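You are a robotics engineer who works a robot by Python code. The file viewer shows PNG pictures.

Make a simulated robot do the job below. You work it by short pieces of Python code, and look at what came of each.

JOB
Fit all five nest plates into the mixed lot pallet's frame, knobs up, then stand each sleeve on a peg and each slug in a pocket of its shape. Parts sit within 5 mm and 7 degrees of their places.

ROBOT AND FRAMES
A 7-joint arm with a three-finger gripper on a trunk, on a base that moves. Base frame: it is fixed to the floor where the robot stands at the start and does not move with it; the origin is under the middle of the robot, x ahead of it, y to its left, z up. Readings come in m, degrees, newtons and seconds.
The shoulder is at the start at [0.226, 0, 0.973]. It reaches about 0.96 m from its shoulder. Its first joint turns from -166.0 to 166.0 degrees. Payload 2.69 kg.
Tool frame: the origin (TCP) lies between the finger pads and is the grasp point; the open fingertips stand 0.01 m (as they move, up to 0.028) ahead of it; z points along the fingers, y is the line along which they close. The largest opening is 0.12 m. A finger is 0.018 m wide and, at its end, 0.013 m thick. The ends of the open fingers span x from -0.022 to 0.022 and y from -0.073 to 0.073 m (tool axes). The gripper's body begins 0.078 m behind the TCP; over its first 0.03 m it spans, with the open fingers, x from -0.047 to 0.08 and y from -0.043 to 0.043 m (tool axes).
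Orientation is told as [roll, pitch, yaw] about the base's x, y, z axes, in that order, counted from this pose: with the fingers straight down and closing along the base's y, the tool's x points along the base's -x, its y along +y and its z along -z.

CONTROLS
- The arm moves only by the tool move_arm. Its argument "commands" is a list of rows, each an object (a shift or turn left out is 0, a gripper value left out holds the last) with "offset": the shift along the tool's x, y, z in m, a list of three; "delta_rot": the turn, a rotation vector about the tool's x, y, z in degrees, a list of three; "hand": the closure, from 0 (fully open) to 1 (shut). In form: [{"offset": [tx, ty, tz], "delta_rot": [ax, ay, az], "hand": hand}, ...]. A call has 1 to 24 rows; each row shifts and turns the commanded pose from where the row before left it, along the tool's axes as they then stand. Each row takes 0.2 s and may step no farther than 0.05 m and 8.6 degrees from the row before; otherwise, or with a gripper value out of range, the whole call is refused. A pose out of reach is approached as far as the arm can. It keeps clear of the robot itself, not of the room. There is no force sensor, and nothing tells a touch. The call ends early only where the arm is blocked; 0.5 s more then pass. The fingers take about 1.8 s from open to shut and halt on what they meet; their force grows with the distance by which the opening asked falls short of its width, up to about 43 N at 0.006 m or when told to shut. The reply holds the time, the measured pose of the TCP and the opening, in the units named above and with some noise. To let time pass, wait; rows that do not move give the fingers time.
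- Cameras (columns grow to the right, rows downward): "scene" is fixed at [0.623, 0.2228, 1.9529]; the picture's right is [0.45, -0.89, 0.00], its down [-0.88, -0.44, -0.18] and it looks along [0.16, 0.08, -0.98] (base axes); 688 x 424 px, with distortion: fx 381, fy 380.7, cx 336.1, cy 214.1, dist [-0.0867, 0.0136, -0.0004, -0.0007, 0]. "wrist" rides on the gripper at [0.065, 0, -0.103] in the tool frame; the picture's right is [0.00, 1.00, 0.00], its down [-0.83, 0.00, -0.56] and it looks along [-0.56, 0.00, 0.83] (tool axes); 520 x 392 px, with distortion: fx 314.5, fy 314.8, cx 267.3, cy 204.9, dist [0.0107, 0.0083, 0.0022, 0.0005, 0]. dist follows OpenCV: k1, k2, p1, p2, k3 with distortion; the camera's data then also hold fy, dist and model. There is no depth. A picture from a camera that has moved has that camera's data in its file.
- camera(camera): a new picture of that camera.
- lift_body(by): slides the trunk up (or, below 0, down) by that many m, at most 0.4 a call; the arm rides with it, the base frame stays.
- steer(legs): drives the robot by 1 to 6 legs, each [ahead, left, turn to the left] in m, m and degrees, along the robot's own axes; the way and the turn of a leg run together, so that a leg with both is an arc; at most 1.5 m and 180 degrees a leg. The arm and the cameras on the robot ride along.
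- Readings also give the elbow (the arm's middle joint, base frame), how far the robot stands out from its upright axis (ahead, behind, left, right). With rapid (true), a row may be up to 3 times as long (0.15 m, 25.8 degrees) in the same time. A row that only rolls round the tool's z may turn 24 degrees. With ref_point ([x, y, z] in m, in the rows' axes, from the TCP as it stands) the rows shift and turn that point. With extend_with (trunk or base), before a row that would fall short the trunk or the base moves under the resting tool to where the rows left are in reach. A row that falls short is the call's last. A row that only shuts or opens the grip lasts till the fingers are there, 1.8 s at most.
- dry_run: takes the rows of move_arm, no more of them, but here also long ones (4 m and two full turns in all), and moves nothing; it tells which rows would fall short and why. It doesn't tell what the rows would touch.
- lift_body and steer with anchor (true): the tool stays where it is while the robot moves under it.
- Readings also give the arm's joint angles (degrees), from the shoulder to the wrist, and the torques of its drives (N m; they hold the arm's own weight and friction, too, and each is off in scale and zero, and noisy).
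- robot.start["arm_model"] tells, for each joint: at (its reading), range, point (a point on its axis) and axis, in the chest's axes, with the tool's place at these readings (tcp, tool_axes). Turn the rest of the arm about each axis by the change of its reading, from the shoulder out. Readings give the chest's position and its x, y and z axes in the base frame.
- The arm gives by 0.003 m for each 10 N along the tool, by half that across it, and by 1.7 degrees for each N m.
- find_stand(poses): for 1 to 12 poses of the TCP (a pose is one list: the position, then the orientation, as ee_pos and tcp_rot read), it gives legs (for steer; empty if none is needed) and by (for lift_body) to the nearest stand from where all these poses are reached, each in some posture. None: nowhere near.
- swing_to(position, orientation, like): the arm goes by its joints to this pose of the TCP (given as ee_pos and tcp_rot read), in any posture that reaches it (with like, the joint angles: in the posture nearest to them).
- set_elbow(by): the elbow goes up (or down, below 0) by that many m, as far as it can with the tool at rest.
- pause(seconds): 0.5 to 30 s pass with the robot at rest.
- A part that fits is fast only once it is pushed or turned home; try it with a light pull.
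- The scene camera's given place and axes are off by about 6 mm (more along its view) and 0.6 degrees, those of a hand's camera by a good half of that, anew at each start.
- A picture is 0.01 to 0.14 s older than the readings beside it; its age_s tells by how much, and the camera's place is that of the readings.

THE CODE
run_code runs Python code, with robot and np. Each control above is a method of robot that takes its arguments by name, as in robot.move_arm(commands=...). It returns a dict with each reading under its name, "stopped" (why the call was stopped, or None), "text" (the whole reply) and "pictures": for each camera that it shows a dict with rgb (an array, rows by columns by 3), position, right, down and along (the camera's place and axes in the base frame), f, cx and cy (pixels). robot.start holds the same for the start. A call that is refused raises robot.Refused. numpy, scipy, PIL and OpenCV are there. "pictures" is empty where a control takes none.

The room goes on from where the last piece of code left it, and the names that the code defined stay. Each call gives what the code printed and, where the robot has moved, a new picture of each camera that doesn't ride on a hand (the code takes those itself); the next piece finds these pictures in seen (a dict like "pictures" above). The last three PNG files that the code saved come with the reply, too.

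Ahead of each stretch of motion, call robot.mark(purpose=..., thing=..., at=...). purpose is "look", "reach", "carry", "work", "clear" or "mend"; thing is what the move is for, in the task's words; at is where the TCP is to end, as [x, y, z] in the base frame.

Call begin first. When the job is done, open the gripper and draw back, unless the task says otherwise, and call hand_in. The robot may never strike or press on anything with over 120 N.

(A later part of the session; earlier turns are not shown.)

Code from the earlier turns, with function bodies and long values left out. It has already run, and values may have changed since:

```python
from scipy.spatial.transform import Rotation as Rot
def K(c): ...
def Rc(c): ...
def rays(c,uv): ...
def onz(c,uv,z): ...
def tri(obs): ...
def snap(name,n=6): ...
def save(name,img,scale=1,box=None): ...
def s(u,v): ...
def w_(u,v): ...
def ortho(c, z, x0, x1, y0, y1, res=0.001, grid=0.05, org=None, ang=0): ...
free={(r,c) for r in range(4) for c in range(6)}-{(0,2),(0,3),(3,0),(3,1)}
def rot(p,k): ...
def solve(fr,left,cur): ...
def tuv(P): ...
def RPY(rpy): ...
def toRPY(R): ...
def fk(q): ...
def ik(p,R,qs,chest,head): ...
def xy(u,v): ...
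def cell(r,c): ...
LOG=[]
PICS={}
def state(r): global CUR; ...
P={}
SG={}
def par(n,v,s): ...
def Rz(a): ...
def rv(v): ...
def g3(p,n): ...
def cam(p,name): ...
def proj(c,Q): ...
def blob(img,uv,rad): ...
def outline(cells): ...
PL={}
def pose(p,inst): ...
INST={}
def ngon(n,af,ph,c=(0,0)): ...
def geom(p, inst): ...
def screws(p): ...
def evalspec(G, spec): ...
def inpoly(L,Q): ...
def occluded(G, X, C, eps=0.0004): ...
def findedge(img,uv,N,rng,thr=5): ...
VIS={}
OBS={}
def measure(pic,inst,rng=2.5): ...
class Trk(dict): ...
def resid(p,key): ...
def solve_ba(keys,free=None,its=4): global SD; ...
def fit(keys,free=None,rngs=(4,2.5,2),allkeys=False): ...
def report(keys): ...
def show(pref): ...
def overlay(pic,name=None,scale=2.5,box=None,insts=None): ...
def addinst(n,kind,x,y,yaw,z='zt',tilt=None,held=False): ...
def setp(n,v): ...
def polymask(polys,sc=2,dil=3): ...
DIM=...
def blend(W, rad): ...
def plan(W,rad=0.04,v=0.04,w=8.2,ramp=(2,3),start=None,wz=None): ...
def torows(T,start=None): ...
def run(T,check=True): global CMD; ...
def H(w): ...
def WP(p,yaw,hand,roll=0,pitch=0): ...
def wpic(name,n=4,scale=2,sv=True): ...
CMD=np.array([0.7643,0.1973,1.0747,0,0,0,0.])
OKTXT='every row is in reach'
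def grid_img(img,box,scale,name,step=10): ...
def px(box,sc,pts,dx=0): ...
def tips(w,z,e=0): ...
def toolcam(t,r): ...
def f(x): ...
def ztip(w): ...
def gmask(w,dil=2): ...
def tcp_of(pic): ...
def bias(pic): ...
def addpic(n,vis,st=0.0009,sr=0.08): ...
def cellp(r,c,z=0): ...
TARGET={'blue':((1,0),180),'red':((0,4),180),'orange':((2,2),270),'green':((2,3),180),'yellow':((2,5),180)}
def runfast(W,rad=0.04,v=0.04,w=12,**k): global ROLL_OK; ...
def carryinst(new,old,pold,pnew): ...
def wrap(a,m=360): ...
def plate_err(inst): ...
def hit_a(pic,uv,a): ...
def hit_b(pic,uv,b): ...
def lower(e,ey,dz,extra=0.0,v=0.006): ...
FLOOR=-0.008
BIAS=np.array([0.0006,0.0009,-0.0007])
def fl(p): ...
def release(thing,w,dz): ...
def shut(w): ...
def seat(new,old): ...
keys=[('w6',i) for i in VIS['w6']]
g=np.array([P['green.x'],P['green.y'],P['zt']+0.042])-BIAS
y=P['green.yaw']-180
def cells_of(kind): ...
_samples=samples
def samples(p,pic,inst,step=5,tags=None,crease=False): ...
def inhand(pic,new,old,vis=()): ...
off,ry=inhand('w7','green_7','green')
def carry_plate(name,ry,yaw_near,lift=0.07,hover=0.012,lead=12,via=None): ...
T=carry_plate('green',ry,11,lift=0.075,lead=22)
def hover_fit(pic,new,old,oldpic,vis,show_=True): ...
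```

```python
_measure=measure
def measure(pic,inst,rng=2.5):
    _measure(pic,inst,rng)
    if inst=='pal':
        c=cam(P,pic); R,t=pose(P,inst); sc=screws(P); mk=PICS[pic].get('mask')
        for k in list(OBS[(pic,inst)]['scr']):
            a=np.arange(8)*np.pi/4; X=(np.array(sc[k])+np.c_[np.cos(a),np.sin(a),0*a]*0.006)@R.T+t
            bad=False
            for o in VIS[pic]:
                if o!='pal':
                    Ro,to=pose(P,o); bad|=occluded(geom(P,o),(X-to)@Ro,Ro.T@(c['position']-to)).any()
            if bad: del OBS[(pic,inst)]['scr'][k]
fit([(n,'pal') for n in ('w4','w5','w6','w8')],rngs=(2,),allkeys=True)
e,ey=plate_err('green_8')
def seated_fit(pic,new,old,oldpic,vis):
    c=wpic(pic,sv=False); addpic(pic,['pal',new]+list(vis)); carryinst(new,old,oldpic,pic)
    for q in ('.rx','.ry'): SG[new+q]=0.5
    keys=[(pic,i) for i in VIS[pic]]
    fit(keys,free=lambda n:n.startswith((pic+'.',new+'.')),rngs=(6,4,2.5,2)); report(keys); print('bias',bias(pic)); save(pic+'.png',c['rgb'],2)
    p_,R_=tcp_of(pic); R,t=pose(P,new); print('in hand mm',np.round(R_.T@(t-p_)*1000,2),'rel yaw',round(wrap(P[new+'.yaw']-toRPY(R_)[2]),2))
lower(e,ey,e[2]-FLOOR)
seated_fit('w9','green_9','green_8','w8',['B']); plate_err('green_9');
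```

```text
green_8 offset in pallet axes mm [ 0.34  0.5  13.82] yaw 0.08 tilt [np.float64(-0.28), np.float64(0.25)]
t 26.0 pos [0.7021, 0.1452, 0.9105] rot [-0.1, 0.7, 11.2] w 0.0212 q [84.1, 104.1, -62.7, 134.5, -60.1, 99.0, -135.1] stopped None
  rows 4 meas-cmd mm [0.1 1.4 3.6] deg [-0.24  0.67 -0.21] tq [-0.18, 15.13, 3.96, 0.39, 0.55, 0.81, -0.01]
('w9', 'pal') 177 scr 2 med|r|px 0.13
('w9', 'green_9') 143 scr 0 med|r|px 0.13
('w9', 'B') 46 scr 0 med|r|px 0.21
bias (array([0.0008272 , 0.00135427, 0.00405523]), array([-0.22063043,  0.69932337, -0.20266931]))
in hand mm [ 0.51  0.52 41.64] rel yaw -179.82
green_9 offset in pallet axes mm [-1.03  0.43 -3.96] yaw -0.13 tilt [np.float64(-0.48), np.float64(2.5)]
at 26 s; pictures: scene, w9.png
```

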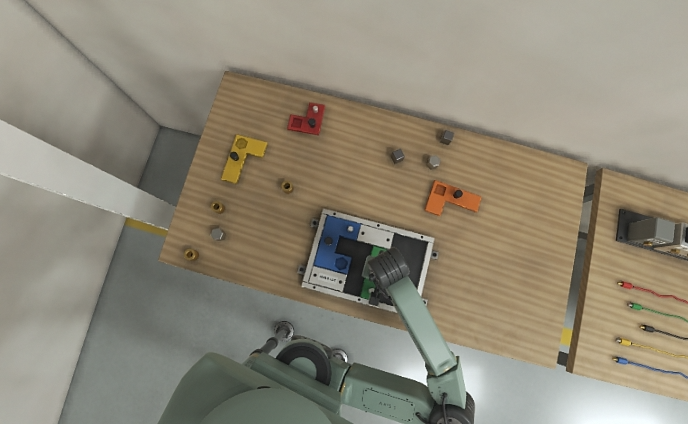

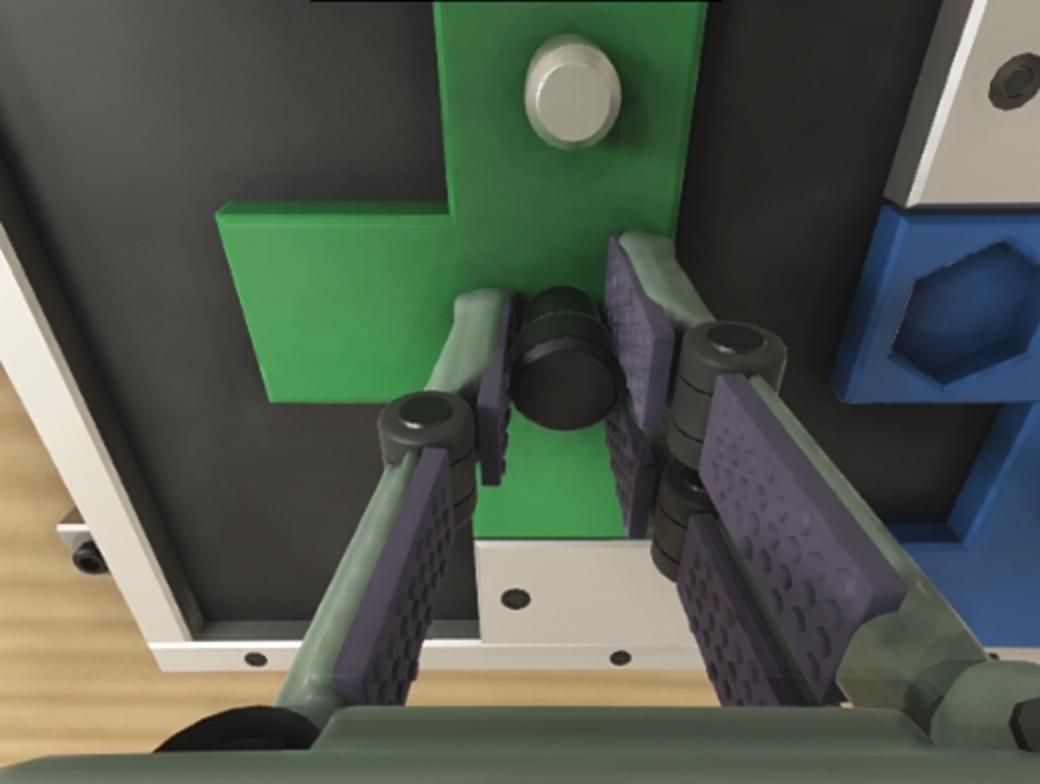

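```python
def pshift(a,b,z,base=None):
    Rp,_=pose(P,'pal'); w=(CMD if base is None else base).copy(); w[:3]+=Rp@np.array([a,b,z])/1000; return w
robot.mark(purpose='mend',thing='green nest plate',at=fl(pshift(1.2,-0.3,0)[:3]))
run([pshift(0.8,-0.2,2.5),pshift(1.6,-0.3,2.5),pshift(1.5,-0.3,1),pshift(1.2,-0.3,0)],check=False)
seated_fit('w10','green_10','green_9','w9',['B']); plate_err('green_10');
```

```text
t 27.3 pos [0.7025, 0.1434, 0.9073] rot [0.0, -0.4, 11.2] w 0.0212 q [84.8, 103.5, -62.5, 135.4, -61.1, 98.3, -135.0] stopped None
  rows 4 meas-cmd mm [-0.8 -0.3  0.4] deg [ 0.08 -0.39 -0.21] tq [-0.69, 15.12, 5.39, -1.2, -0.2, 0.05, 0.0]
('w10', 'pal') 177 scr 2 med|r|px 0.20
('w10', 'green_10') 142 scr 0 med|r|px 0.14
('w10', 'B') 43 scr 0 med|r|px 0.21
bias (array([-0.00085255,  0.00104146,  0.00129521]), array([-0.00955693, -0.39890997, -0.18956808]))
in hand mm [ 0.19  0.5  41.82] rel yaw -179.81
green_10 offset in pallet axes mm [-0.4   0.13 -6.92] yaw -0.11 tilt [np.float64(-0.26), np.float64(0.93)]
at 27 s; pictures: scene, w10.png
```

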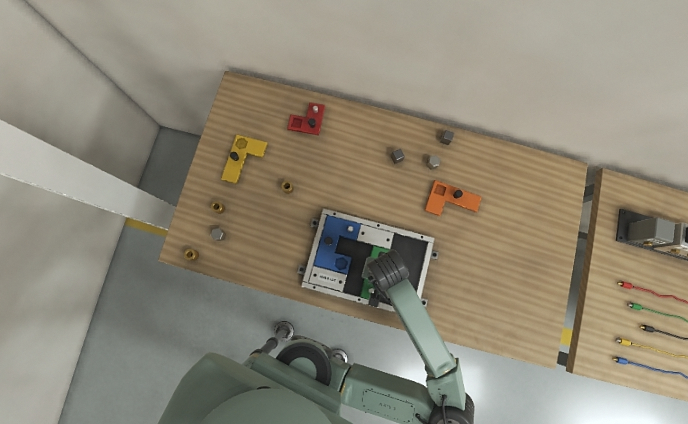

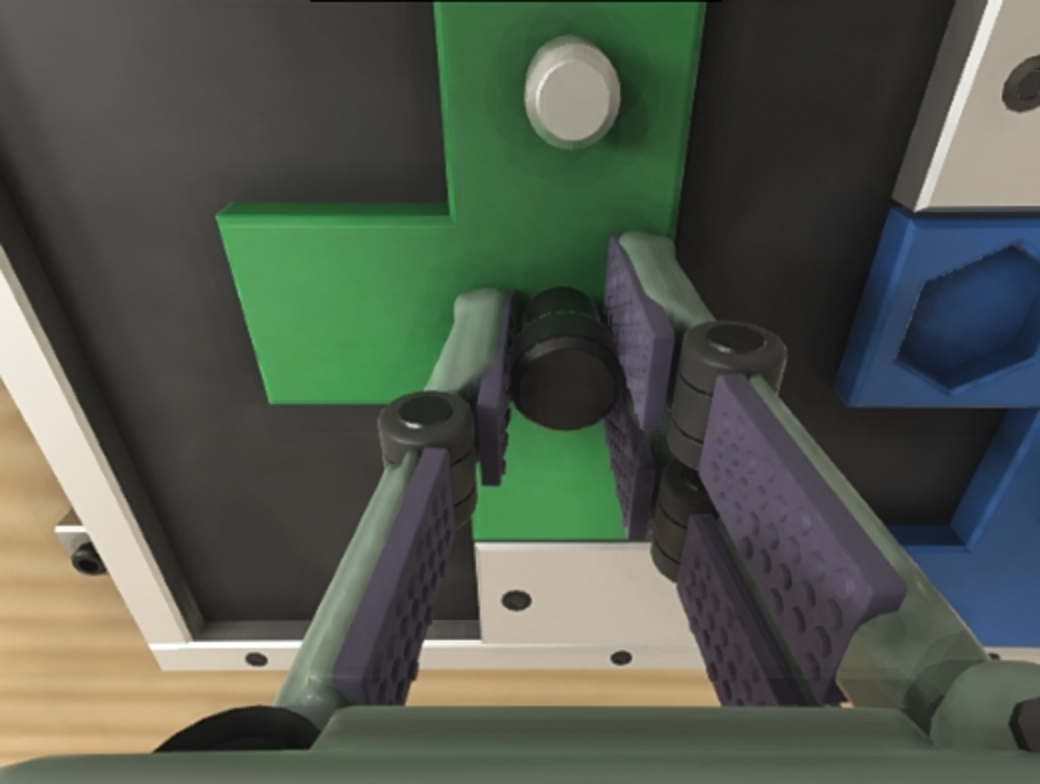

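```python
def after_release(pic,new,old,vis,scale=2):
    c=wpic(pic,sv=False); seat(new,old); addpic(pic,['pal',new]+list(vis))
    keys=[(pic,i) for i in VIS[pic]]
    fit(keys,free=lambda n:n.startswith((pic+'.',new+'.')),rngs=(5,3)); fit(keys,rngs=(2,),allkeys=True); report(keys); print(bias(pic)); overlay(pic,scale=scale)
release('green nest plate',0.04,0.045)
after_release('w11','G','green_10',['B']); plate_err('G'); plate_err('B'); show(['zf','zp','red.'])
def reach_plate(name,y,zc=0.96,via=None):
    g=np.array([P[name+'.x'],P[name+'.y'],P['zt']+0.0425])-BIAS
    robot.mark(purpose='reach',thing=name+' nest plate',at=fl(g))
    run(plan((via or [])+[WP(np.r_[g[:2],zc],y,H(0.045)),WP(g,y,H(0.04))],rad=0.03,v=0.045,w=8.55,ramp=(2,3.5)))
    shut(0.008)
reach_plate('red',P['red.yaw']); c=wpic('w12')
off,ry=inhand('w12','red_12','red')
```

```text
t 28.8 pos [0.7025, 0.1453, 0.9514] rot [-0.1, 0.0, 11.3] w 0.0401 q [84.2, 106.8, -57.2, 130.8, -55.4, 101.9, -135.9] stopped None
  rows 5 meas-cmd mm [-0.8  1.6 -0.5] deg [-0.1  -0.02 -0.11] tq [-0.94, 15.37, 5.39, -1.75, 0.04, 0.21, -0.01]
('w11', 'pal') 208 scr 3 med|r|px 0.10
('w11', 'G') 163 scr 0 med|r|px 0.16
('w11', 'B') 60 scr 0 med|r|px 0.23
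(array([-0.00115038,  0.00155893,  0.00039844]), array([-0.24862381, -0.01431062, -0.21870495]))
G offset in pallet axes mm [ 0.07  1.69 -7.26] yaw -1.11 tilt [0, 0]
B offset in pallet axes mm [ 0.45 -0.47 -7.26] yaw -0.03 tilt [0, 0]
zp=0.8730(0.0008); red.x=1.0232(0.0008); red.y=0.5119(0.0008); red.yaw=15.9440(0.3336); zf=0.8657(0.0008)
t 32.7 pos [1.0223, 0.5114, 0.8908] rot [-0.1, 0.0, 15.8] w 0.0391 q [-4.0, 105.2, -93.6, 43.7, -76.9, 98.5, -147.7] stopped None
  rows 15 meas-cmd mm [-0.3  0.4 -1.2] deg [-0.1  -0.03 -0.14] tq [-0.38, 32.18, 5.58, -0.01, 0.05, 0.21, -0.07]
t 33.6 pos [1.0223, 0.5114, 0.8908] rot [-0.1, 0.0, 15.8] w 0.0214 q [-4.0, 105.2, -93.7, 43.7, -76.9, 98.5, -147.7] stopped None
  rows 1 meas-cmd mm [-0.3  0.4 -1.2] deg [-0.1  -0.03 -0.14] tq [-0.7, 31.53, 5.25, -0.18, 0.09, 0.23, -0.07]
('w12', 'red_12') 169 scr 0 med|r|px 0.24
in hand mm [ 0.72  0.22 42.17] rel yaw 0.66
at 34 s; pictures: scene, w11_o.png, w12.png
```

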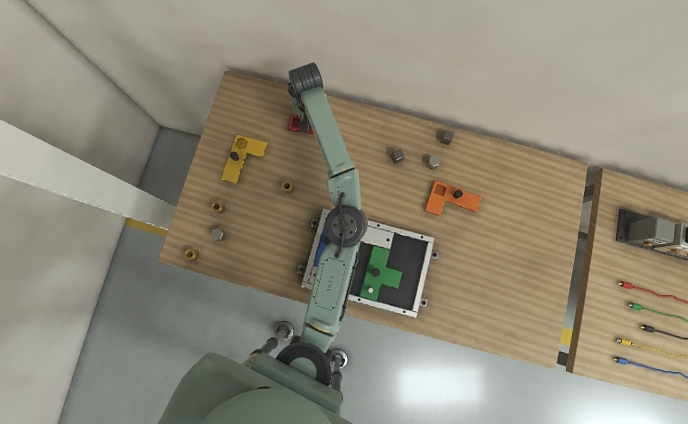

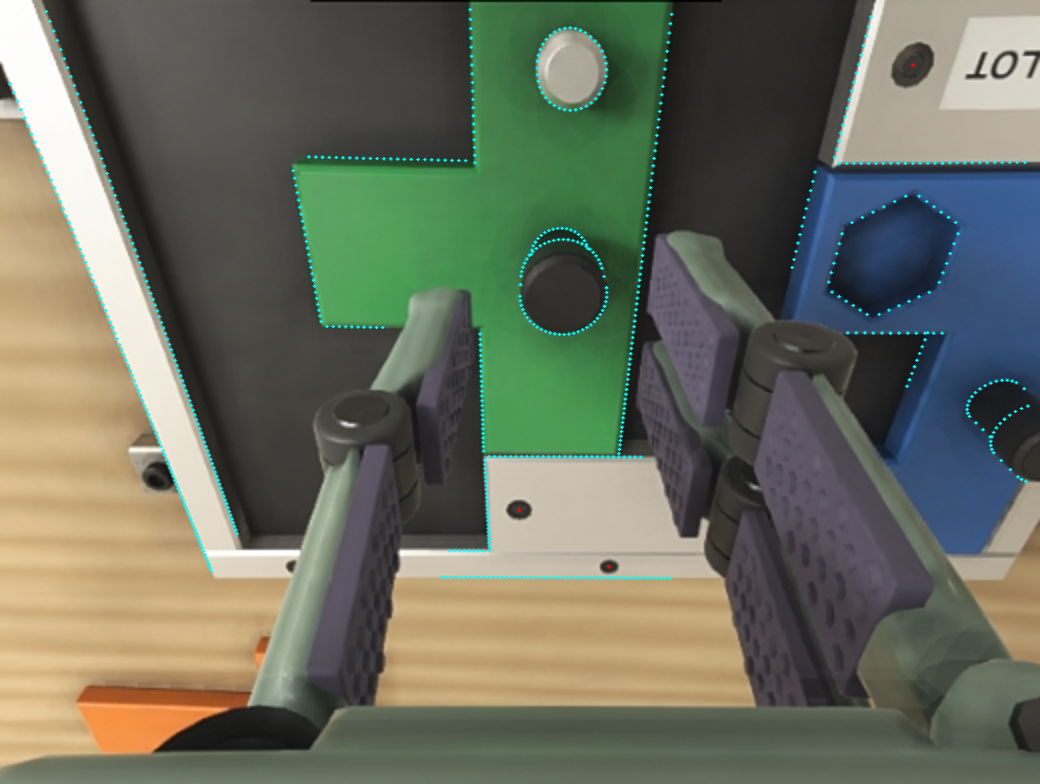

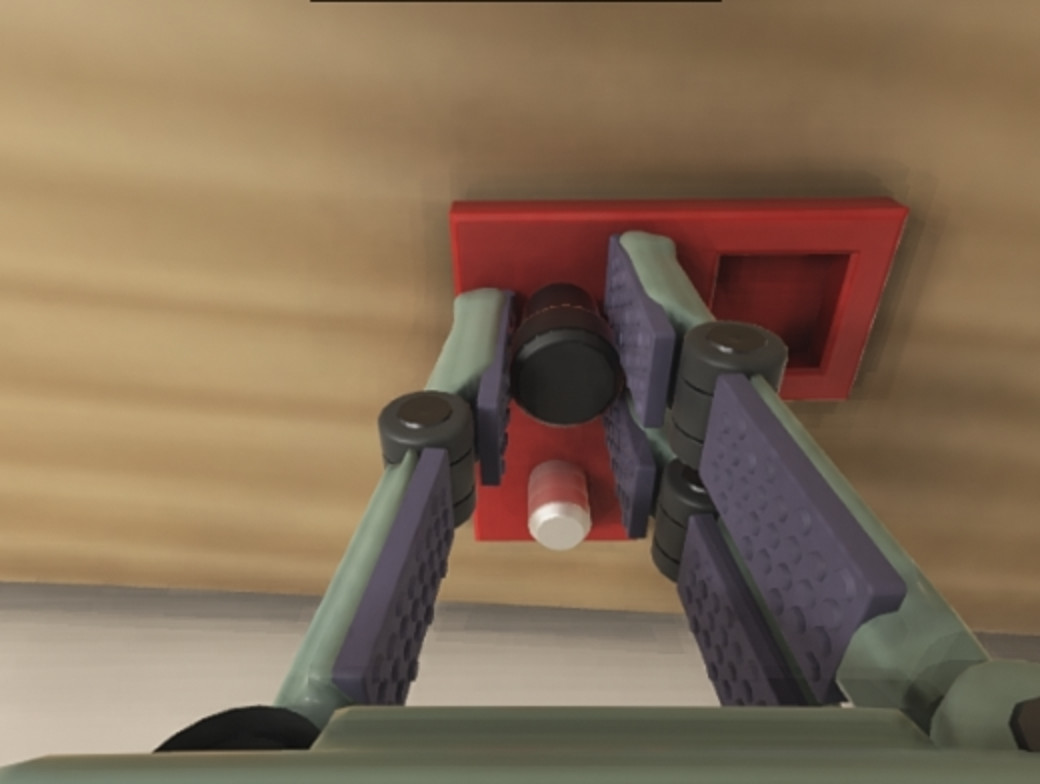

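```python
def run(T,check=True,rapid=False):
    global CMD
    T=np.array(T)
    if check:
        d=robot.dry_run(commands=torows(T[np.unique(np.round(np.linspace(0,len(T)-1,min(len(T),24))).astype(int))]))
        if not d['text'].startswith(OKTXT): raise Exception('dry run: '+d['text'])
    for i in range(0,len(T),24):
        kw=dict(rapid=True) if rapid else {}
        r=robot.move_arm(commands=torows(T[i:i+24]),**kw); CMD=T[i:i+24][-1].copy()
        if r['stopped']: state(r); print(r['text']); raise Exception('stopped')
    state(r); LOG.append((CMD.copy(),r))
    e=np.array(r['ee_pos'])-CMD[:3]; er=np.degrees(Rot.from_matrix(RPY(r['tcp_rot'])@RPY(CMD[3:6]).T).as_rotvec())
    print('  rows',len(T),'meas-cmd mm',np.round(e*1000,1),'deg',np.round(er,2),'tq',r['joint torques'])
    return r
def carry_plate(name,off,ry,yaw_near,lift=0.075,hover=0.007,lead=15,via=None,w=11):
    (r_,c_),a=TARGET[name]; h=CMD[6]
    ye=P['pal.yaw']+a-ry+0.15; ye=yaw_near+wrap(ye-yaw_near); sg=np.sign(ye-CMD[5])
    tg=cellp(r_,c_,P['zp']+hover)-RPY([0,0,ye])@off-BIAS
    robot.mark(purpose='carry',thing=name+' nest plate',at=fl(tg-[0,0,hover-FLOOR]))
    W=[WP(CMD[:3]+[0,0,lift],CMD[5]+sg*lead,h)]+(via or [])+[WP(np.r_[tg[:2],CMD[2]+lift],ye,h),WP(tg+[0,0,0.018],ye,h)]
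    T=plan(W,rad=0.025,w=w,v=0.045,ramp=(2,1.5))
    T=np.vstack([T,WP(tg+[0,0,0.007],ye,h),WP(tg+[0,0,0.002],ye,h),WP(tg,ye,h)]); print(len(T)); return T
BIAS=np.array([0.0002,0.001,-0.0004])
T=carry_plate('red',off,ry,-168); print(np.round(T[:,[0,1,2,5]],3).tolist())
if len(T)<=24:
    run(T,rapid=True)
    hover_fit('w13','red_13','red_12','w12',['B','G']); e,ey=plate_err('red_13'); plate_err('G')
```

```text
22
[[1.023, 0.511, 0.907, 12.839], [1.022, 0.511, 0.945, 5.256], [1.014, 0.496, 0.966, -5.569], [1.001, 0.471, 0.967, -16.412], [0.987, 0.445, 0.967, -27.255], [0.974, 0.42, 0.967, -38.098], [0.96, 0.395, 0.967, -48.941], [0.947, 0.37, 0.967, -59.784], [0.933, 0.344, 0.967, -70.627], [0.919, 0.319, 0.967, -81.47], [0.906, 0.294, 0.967, -92.313], [0.892, 0.269, 0.967, -103.156], [0.879, 0.243, 0.967, -113.999], [0.865, 0.218, 0.967, -124.842], [0.852, 0.193, 0.967, -135.685], [0.838, 0.167, 0.967, -146.528], [0.825, 0.142, 0.967, -157.371], [0.811, 0.117, 0.958, -168.145], [0.81, 0.115, 0.941, -169.004], [0.81, 0.115, 0.93, -169.004], [0.81, 0.115, 0.925, -169.004], [0.81, 0.115, 0.923, -169.004]]
t 38.3 pos [0.8093, 0.1153, 0.9226] rot [-0.1, 0.2, -169.0] w 0.0214 q [76.4, 110.0, -73.0, 115.6, -64.7, 95.5, 32.5] stopped None
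  rows 22 meas-cmd mm [-0.7  0.2  0. ] deg [ 0.14 -0.18  0.  ] tq [-0.52, 17.88, 7.36, -1.17, -0.14, 0.14, -0.04]
('w13', 'pal') 199 scr 4 med|r|px 0.15
('w13', 'red_13') 160 scr 0 med|r|px 0.23
('w13', 'B') 42 scr 0 med|r|px 0.30
('w13', 'G') 41 scr 0 med|r|px 0.18
bias (array([-3.19080271e-04, -1.89371084e-04,  9.62287414e-05]), array([-0.18057822, -0.05960112,  0.00731181]))
in hand mm [1.070e+00 4.000e-02 4.165e+01] rel yaw 0.73
red_13 offset in pallet axes mm [-0.13 -0.95  7.97] yaw 0.27 tilt [np.float64(0.27), np.float64(-0.33)]
G offset in pallet axes mm [ 0.2   1.47 -7.26] yaw -1.13 tilt [0, 0]
at 38 s; pictures: scene, w13_o.png
```

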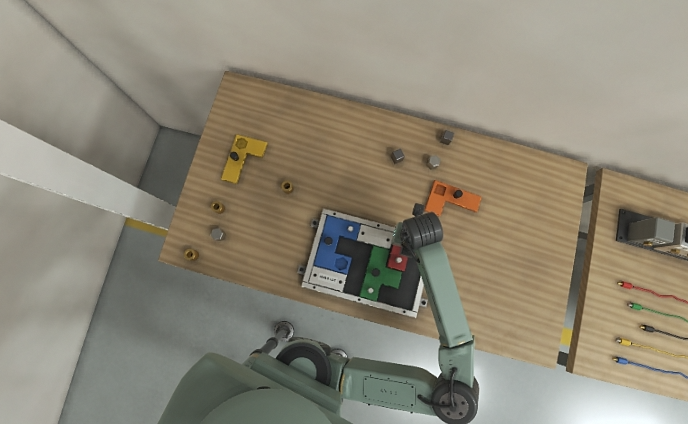

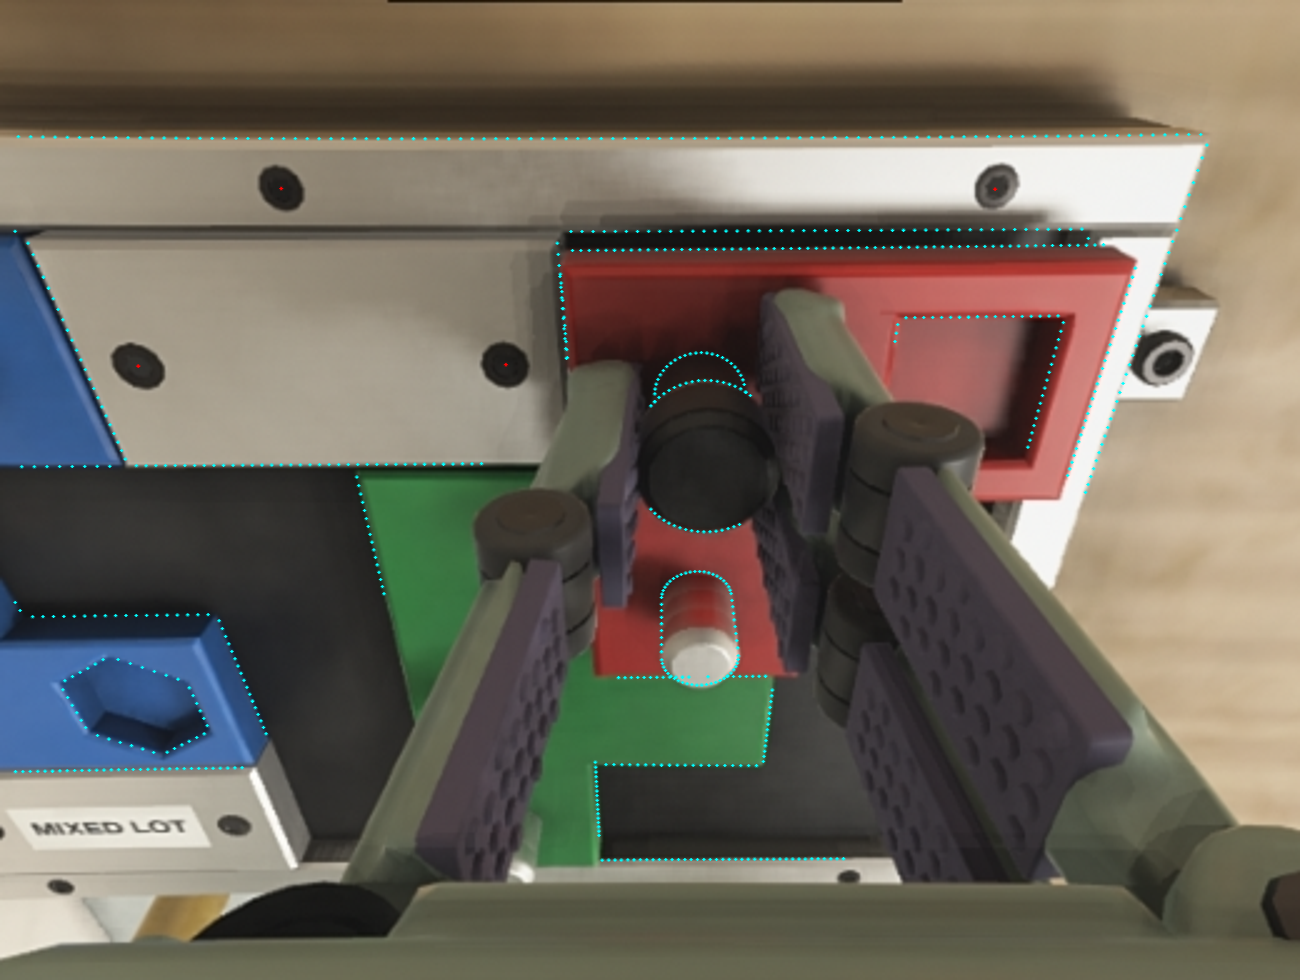

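```python
overlay('w13','a.png',scale=6,box=(300,80,490,220)); overlay('w12','b.png',scale=5,box=(215,85,470,285))
def onplate(pic,inst,uv,z):
    c=cam(P,pic); R,t=pose(P,inst); d=rays(c,uv)@R; o=R.T@(c['position']-t); s_=(z-o[2])/d[:,2]; return np.round((o+d*s_[:,None])*1000,1)
print(onplate('w12','red_12',[w_(718,254),w_(860,252),w_(822,369)],0.01))
```

```text
[[-15.   35.1  10. ]
 [-15.2  66.7  10. ]
 [ 14.9  65.7  10. ]]
at 38 s; pictures: a.png, b.png
```

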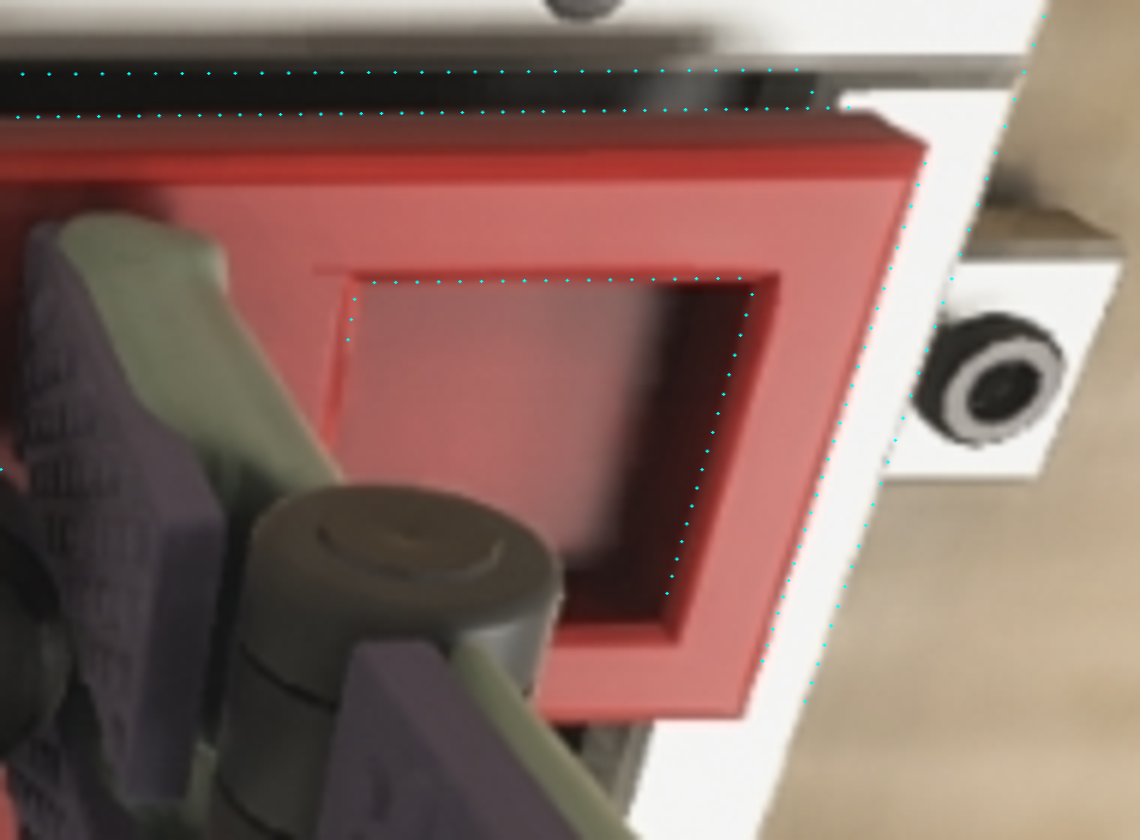

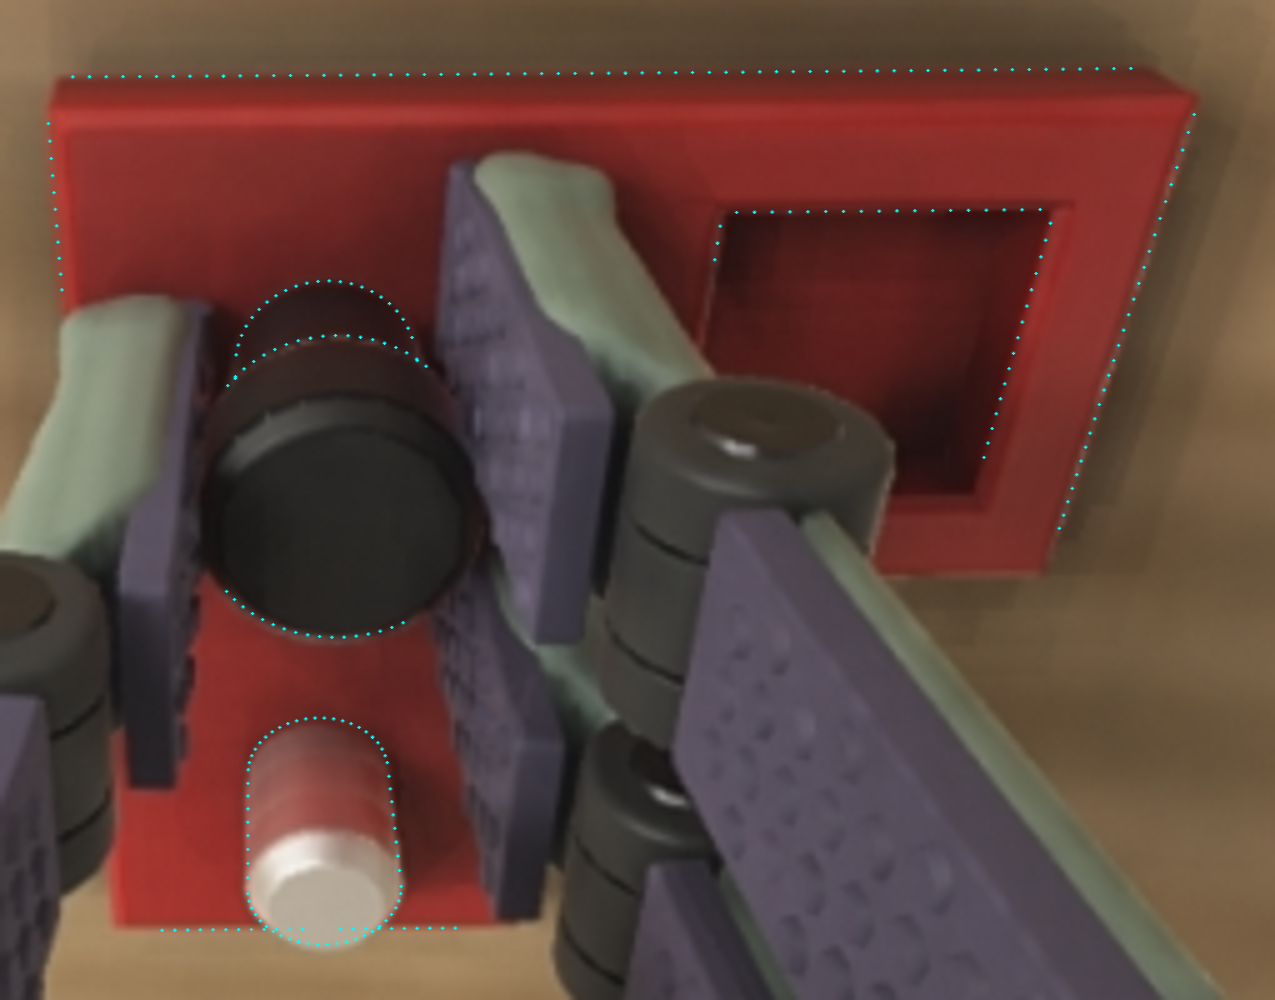

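```python
par('c',0.0012,0.0007); par('cb',0.0005,0.0007); par('cs',0.0008,0.0005)
_geom=geom
def geom(p,inst):
    G=_geom(p,inst); k=INST[inst]['kind']; out=[]
    for g in G:
        if g[0]=='prism': g=g[:4]+(((p['c'],p['cb']) if k in PL else (p['cs'],p['cs'])),g[4])
        elif g[0]=='hole' and k in PL: g=(g[0],g[1],g[2]-p['c'],g[3])
        out.append(g)
    return out
_evalspec=evalspec
def evalspec(G,spec):
    sp=spec.copy(); md=spec[:,1]; sp[md==3,1]=1; sp[md==4,1]=0
    X=_evalspec(G,sp)
    if G[0][0]=='prism':
        g=G[0]; m=spec[:,0]==0; c_,cb=g[4]; L=g[1]; d=np.roll(L,-1,0)-L; no=np.c_[d[:,1],-d[:,0]]/np.linalg.norm(d,axis=1)[:,None]
        X[m&(md==1),2]-=c_; X[m&(md==0),2]+=cb
        for mm,cc in ((3,c_),(4,cb)):
            k=m&(md==mm); X[k,:2]-=no[spec[k,2].astype(int)]*cc
    return X
_samples2=samples
def samples(p,pic,inst,step=5,tags=None,crease=False):
    S,uv,N=_samples2(p,pic,inst,step,tags,crease)
    G=geom(p,inst)
    if len(S) and G[0][0]=='prism':
        c=cam(p,pic); R,t=pose(p,inst); C=R.T@(c['position']-t); X=evalspec(G,S); L=G[0][1]
        d=np.roll(L,-1,0)-L; no=np.c_[d[:,1],-d[:,0]]/np.linalg.norm(d,axis=1)[:,None]
        m=(S[:,0]==0)&(S[:,1]<2); v=C-X[m]; f=(v[:,:2]*no[S[m,2].astype(int)]).sum(1)
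        md=S[m,1].copy(); md[(md==1)&(-f>v[:,2])]=3; md[(md==0)&(f>v[:,2])]=4; S[m,1]=md
        uv=proj(c,evalspec(G,S)@R.T+t)
    return S,uv,N
import time; t0=time.time()
def cost(): return sum(np.log1p((resid(P,k)/1.2)**2).sum() for k in OBS)
print(cost())
P['t']=0.0115
fit(list(OBS),rngs=(2,2)); print(cost(),time.time()-t0)
show(DIM+['c','cb','cs','zf']); show(['het*','her*','pal.'])
for i in ('B','G','red_13','green_8','green_9','green_10','blue_4','blue_5'): plate_err(i)
```

```text
1773.6136825145463
557.7478044190779 7.197808027267456
zt=0.8480(0.0009); zp=0.8731(0.0008); t=0.0121(0.0004); pitch=0.0502(0.0001); gap=0.0005(0.0000); ks=0.0090(0.0000); kr=0.0113(0.0001); kh0=0.0176(0.0002); kh1=0.0274(0.0002); sqp=0.0300(0.0040); hxp=0.0350(0.0040); pr=0.0080(0.0000); ph=0.0171(0.0002); oa=0.1167(0.0002); ob=0.1666(0.0003); ia=0.1007(0.0002); ib=0.1505(0.0002); bg=0.0007(0.0000); bz=0.0017(0.0001); sa=0.1086(0.0002); sb=0.1302(0.0002); sz=0.0017(0.0001); bd=0.0370(0.0001); b1a=0.0753(0.0001); b2b=0.1003(0.0002); sqw=0.0279(0.0001); sqh=0.0397(0.0007); hxw=0.0314(0.0007); hxh=0.0372(0.0013); slr=0.0140(0.0040); slh=0.0350(0.0005); sli=0.0084(0.0003); red_ph=0.0000(3.0000); orange_ph=0.0000(3.0000); blue_ph=30.0000(3.0000); yellow_ph=30.0000(3.0000); zf=0.8646(0.0009); c=0.0016(0.0002); cb=0.0011(0.0004); cs=0.0008(0.0004)
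het0=-0.0052(0.0003); her0=0.1020(0.0353); het1=0.0013(0.0005); her1=0.2460(0.0634); het2=-0.0022(0.0007); her2=0.0566(0.0847); pal.x=0.7221(0.0003); pal.y=0.1747(0.0003); pal.yaw=11.4421(0.0971)
B offset in pallet axes mm [ 0.62 -0.43 -8.44] yaw -0.16 tilt [0, 0]
G offset in pallet axes mm [ 0.46  1.47 -8.44] yaw -1.09 tilt [0, 0]
red_13 offset in pallet axes mm [-0.18 -1.11  7.13] yaw 0.31 tilt [np.float64(-0.18), np.float64(-0.52)]
green_8 offset in pallet axes mm [ 0.85  0.42 13.25] yaw -0.0 tilt [np.float64(-0.04), np.float64(-0.09)]
green_9 offset in pallet axes mm [-0.54  0.34 -4.61] yaw -0.24 tilt [np.float64(-0.43), np.float64(2.14)]
green_10 offset in pallet axes mm [ 0.13  0.02 -7.5 ] yaw -0.2 tilt [np.float64(-0.17), np.float64(0.66)]
blue_4 offset in pallet axes mm [-0.19  0.78 13.69] yaw 0.41 tilt [np.float64(0.42), np.float64(-0.03)]
blue_5 offset in pallet axes mm [-0.17 -0.41 -8.4 ] yaw 0.13 tilt [np.float64(0.31), np.float64(0.1)]
at 38 s; pictures: none, as the robot has not moved
```

```python
_occ=occluded
def occluded(G,X,C,eps=0.0004):
    return _occ([(g[0],g[1],g[2],g[3]-g[4][0],g[5]) if g[0]=='prism' else g for g in G],X,C,eps)
fit(list(OBS),rngs=(2.5,2)); print(cost()); show(['t','gap','c','cb','sqp','hxp','zf','zp','zt','red_ph','blue_ph'])
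for i in ('B','G'): plate_err(i)
e,ey=plate_err('red_13')
def adjust(e,ey,dz,aim=(0,0)):
    Rp,_=pose(P,'pal'); a=CMD.copy(); a[:3]-=Rp@np.r_[e[:2]-np.array(aim)/1000,0]; a[5]-=ey; b=a.copy(); a[2]-=dz*0.4; b[2]-=dz
    return run([a,b],check=False)
adjust(e,ey,0.0025)
hover_fit('w14','red_14','red_13','w13',['B','G'],show_=False); e,ey=plate_err('red_14')
```

```text
667.6576882027507
zt=0.8481(0.0009); zp=0.8731(0.0008); t=0.0120(0.0004); gap=0.0005(0.0000); sqp=0.0296(0.0001); hxp=0.0332(0.0001); red_ph=-0.0422(0.3245); blue_ph=30.0556(0.3608); zf=0.8650(0.0009); c=0.0016(0.0001); cb=0.0010(0.0004)
B offset in pallet axes mm [ 0.87 -0.38 -8.08] yaw 0.02 tilt [0, 0]
G offset in pallet axes mm [ 0.27  1.43 -8.08] yaw -1.11 tilt [0, 0]
red_13 offset in pallet axes mm [-0.18 -1.02  6.93] yaw 0.27 tilt [np.float64(0.0), np.float64(-0.42)]
t 39.2 pos [0.8095, 0.117, 0.9192] rot [0.0, 0.1, -169.3] w 0.0214 q [76.2, 110.0, -73.4, 115.7, -64.8, 95.3, 33.0] stopped None
  rows 2 meas-cmd mm [-0.5  0.8 -0.9] deg [ 0.02 -0.1  -0.03] tq [-0.78, 19.09, 7.0, -1.52, -0.02, 0.21, -0.02]
('w14', 'pal') 206 scr 4 med|r|px 0.10
('w14', 'red_14') 157 scr 0 med|r|px 0.21
('w14', 'B') 47 scr 0 med|r|px 0.12
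('w14', 'G') 40 scr 0 med|r|px 0.12
bias (array([ 8.24402421e-05, -3.62666827e-04, -2.21606281e-04]), array([-0.17397584,  0.15906892, -0.02221594]))
in hand mm [ 1.04  0.17 42.59] rel yaw 0.71
red_14 offset in pallet axes mm [ 0.34 -0.31  4.15] yaw -0.02 tilt [np.float64(-0.02), np.float64(-0.19)]
at 39 s; pictures: scene
```

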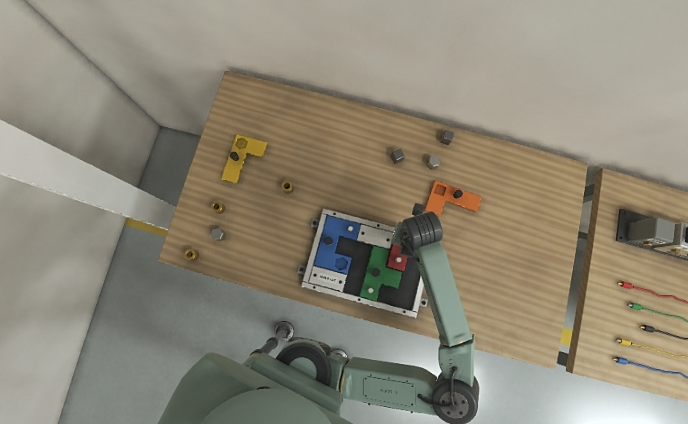

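```python
def insert(e,ey,dz,aim=(0,0),n=3):
    Rp,_=pose(P,'pal'); a=CMD.copy(); a[:3]-=Rp@np.r_[e[:2]-np.array(aim)/1000,0]; a[5]-=ey
    T=[]
    for f_ in {3:(0.08,0.42,0.8,1),4:(0.05,0.3,0.6,0.87,1)}[n]:
        b=a.copy(); b[2]-=dz*f_; T.append(b)
    return run(T,check=False)
FLOOR=-0.0085
insert(e,ey,e[2]-FLOOR+0.0005,aim=(0,0.2))
seated_fit('w15','red_15','red_14','w14',['B','G']); plate_err('red_15');
```

```text
t 40.3 pos [0.8086, 0.1176, 0.9057] rot [-0.1, 0.1, -169.3] w 0.0214 q [76.1, 109.2, -74.7, 116.7, -65.9, 94.3, 33.4] stopped None
  rows 4 meas-cmd mm [-1.   1.  -1.2] deg [ 0.12 -0.08 -0.04] tq [-0.38, 17.92, 6.95, -1.05, -0.04, 0.18, -0.04]
('w15', 'pal') 147 scr 4 med|r|px 0.16
('w15', 'red_15') 84 scr 0 med|r|px 0.40
('w15', 'B') 38 scr 0 med|r|px 0.19
('w15', 'G') 42 scr 0 med|r|px 0.12
bias (array([8.28381809e-05, 3.39328720e-04, 1.91072630e-04]), array([-0.15800527,  0.22135566, -0.02451793]))
in hand mm [ 3.13  0.4  39.83] rel yaw 0.9
red_15 offset in pallet axes mm [ 2.19  0.66 -5.84] yaw 0.18 tilt [np.float64(-0.69), np.float64(-0.97)]
at 40 s; pictures: scene, w15.png
```

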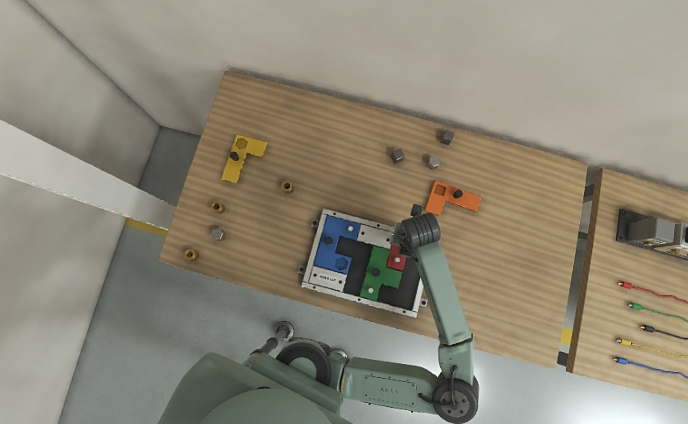

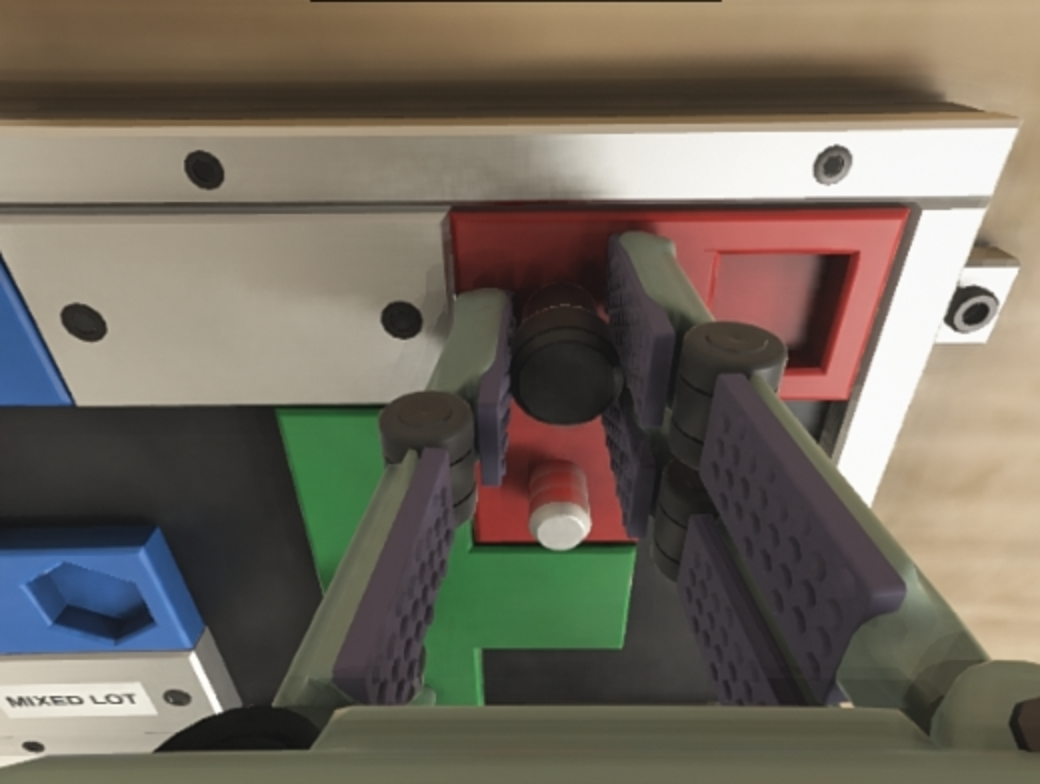

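```python
for k in [k for k in OBS if k[1]=='red_15']: del OBS[k]
carryinst('red_15','red_14','w14','w15'); plate_err('red_15')
release('red nest plate',0.04,0.045)
after_release('w16','R','red_15',['B','G'],scale=2.5)
for i in 'BGR': plate_err(i)
```

```text
red_15 offset in pallet axes mm [ 0.1   0.91 -8.59] yaw -0.0 tilt [np.float64(-0.01), np.float64(-0.13)]
t 42.1 pos [0.8081, 0.1167, 0.9522] rot [-0.1, 0.1, -169.3] w 0.0408 q [76.0, 112.1, -70.4, 112.9, -61.7, 98.0, 32.1] stopped None
  rows 5 meas-cmd mm [-1.5  0.1  0.3] deg [ 0.12 -0.08 -0.04] tq [-0.8, 18.16, 6.72, -1.43, -0.01, 0.23, -0.04]
('w16', 'pal') 259 scr 7 med|r|px 0.20
('w16', 'R') 106 scr 0 med|r|px 0.25
('w16', 'B') 60 scr 0 med|r|px 0.12
('w16', 'G') 46 scr 0 med|r|px 0.11
(array([-3.43038512e-04,  1.62049129e-05,  3.78124930e-04]), array([-0.08431578,  0.0847407 ,  0.00363509]))
B offset in pallet axes mm [ 0.84 -0.4  -8.07] yaw 0.03 tilt [0, 0]
G offset in pallet axes mm [ 0.3   1.34 -8.07] yaw -1.1 tilt [0, 0]
R offset in pallet axes mm [ 0.38 -0.74 -8.07] yaw 0.27 tilt [0, 0]
at 42 s; pictures: scene, w16_o.png
```

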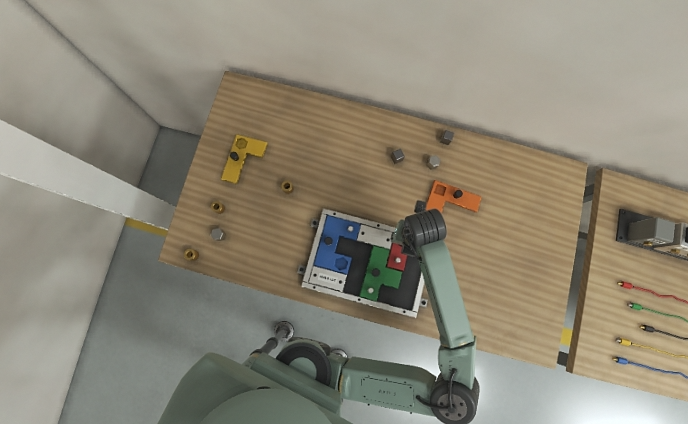

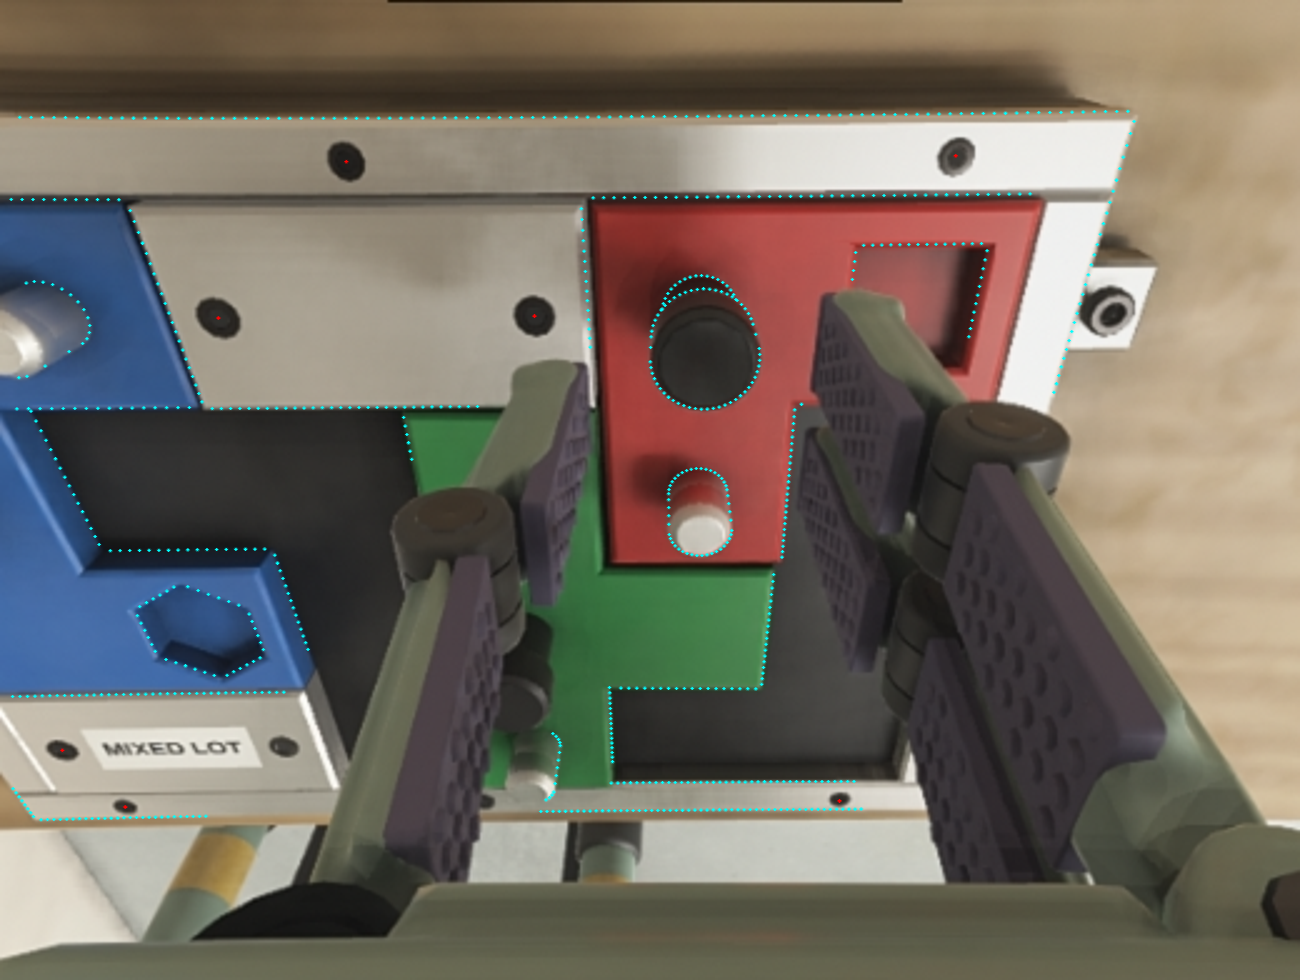

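```python
BIAS=np.array([0.0,0.0003,0.0])
y=P['G.yaw']-360; y=-169+wrap(P['G.yaw']+169,180); print(y)
g=np.array([P['G.x'],P['G.y'],P['zf']+0.0425])-BIAS
robot.mark(purpose='mend',thing='green nest plate',at=fl(g))
run(plan([WP(np.r_[g[:2],CMD[2]+0.003],y,H(0.04)),WP(g,y,H(0.036))],rad=0.015,v=0.035,ramp=(2,3.5)))
c=wpic('w17',sv=False); addpic('w17',['pal','B','G','R']); keys=[('w17',i) for i in VIS['w17']]
fit(keys,free=lambda n:n.startswith('w17.'),rngs=(5,3)); fit(keys,rngs=(2,),allkeys=True); report(keys); print(bias('w17'))
for i in 'BGR': plate_err(i)
p_,R_=tcp_of('w17'); print('knob in tool',R_.T@(pose(P,'G')[1]-p_)); overlay('w17')
```

```text
-169.7014127324606
t 43.9 pos [0.7021, 0.1469, 0.9079] rot [0.0, 0.0, -169.8] w 0.0362 q [87.4, 109.3, -64.6, 135.5, -58.6, 92.7, 43.1] stopped None
  rows 7 meas-cmd mm [-0.3  0.7  0.4] deg [ 0.   0.  -0.1] tq [-0.36, 14.26, 5.48, -1.66, -0.16, 0.08, -0.03]
('w17', 'pal') 121 scr 3 med|r|px 0.15
('w17', 'B') 58 scr 0 med|r|px 0.19
('w17', 'G') 129 scr 0 med|r|px 0.15
('w17', 'R') 43 scr 0 med|r|px 0.18
(array([-1.59556839e-05, -5.95118842e-05,  3.39730133e-04]), array([-0.06220394,  0.10851178, -0.10290031]))
B offset in pallet axes mm [ 0.8  -0.37 -8.11] yaw 0.04 tilt [0, 0]
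G offset in pallet axes mm [ 0.15  1.29 -8.11] yaw -1.05 tilt [0, 0]
R offset in pallet axes mm [ 0.37 -0.73 -8.11] yaw 0.14 tilt [0, 0]
knob in tool [ 2.45543518e-05 -3.77079443e-04  4.28673297e-02]
at 44 s; pictures: scene, w17_o.png
```

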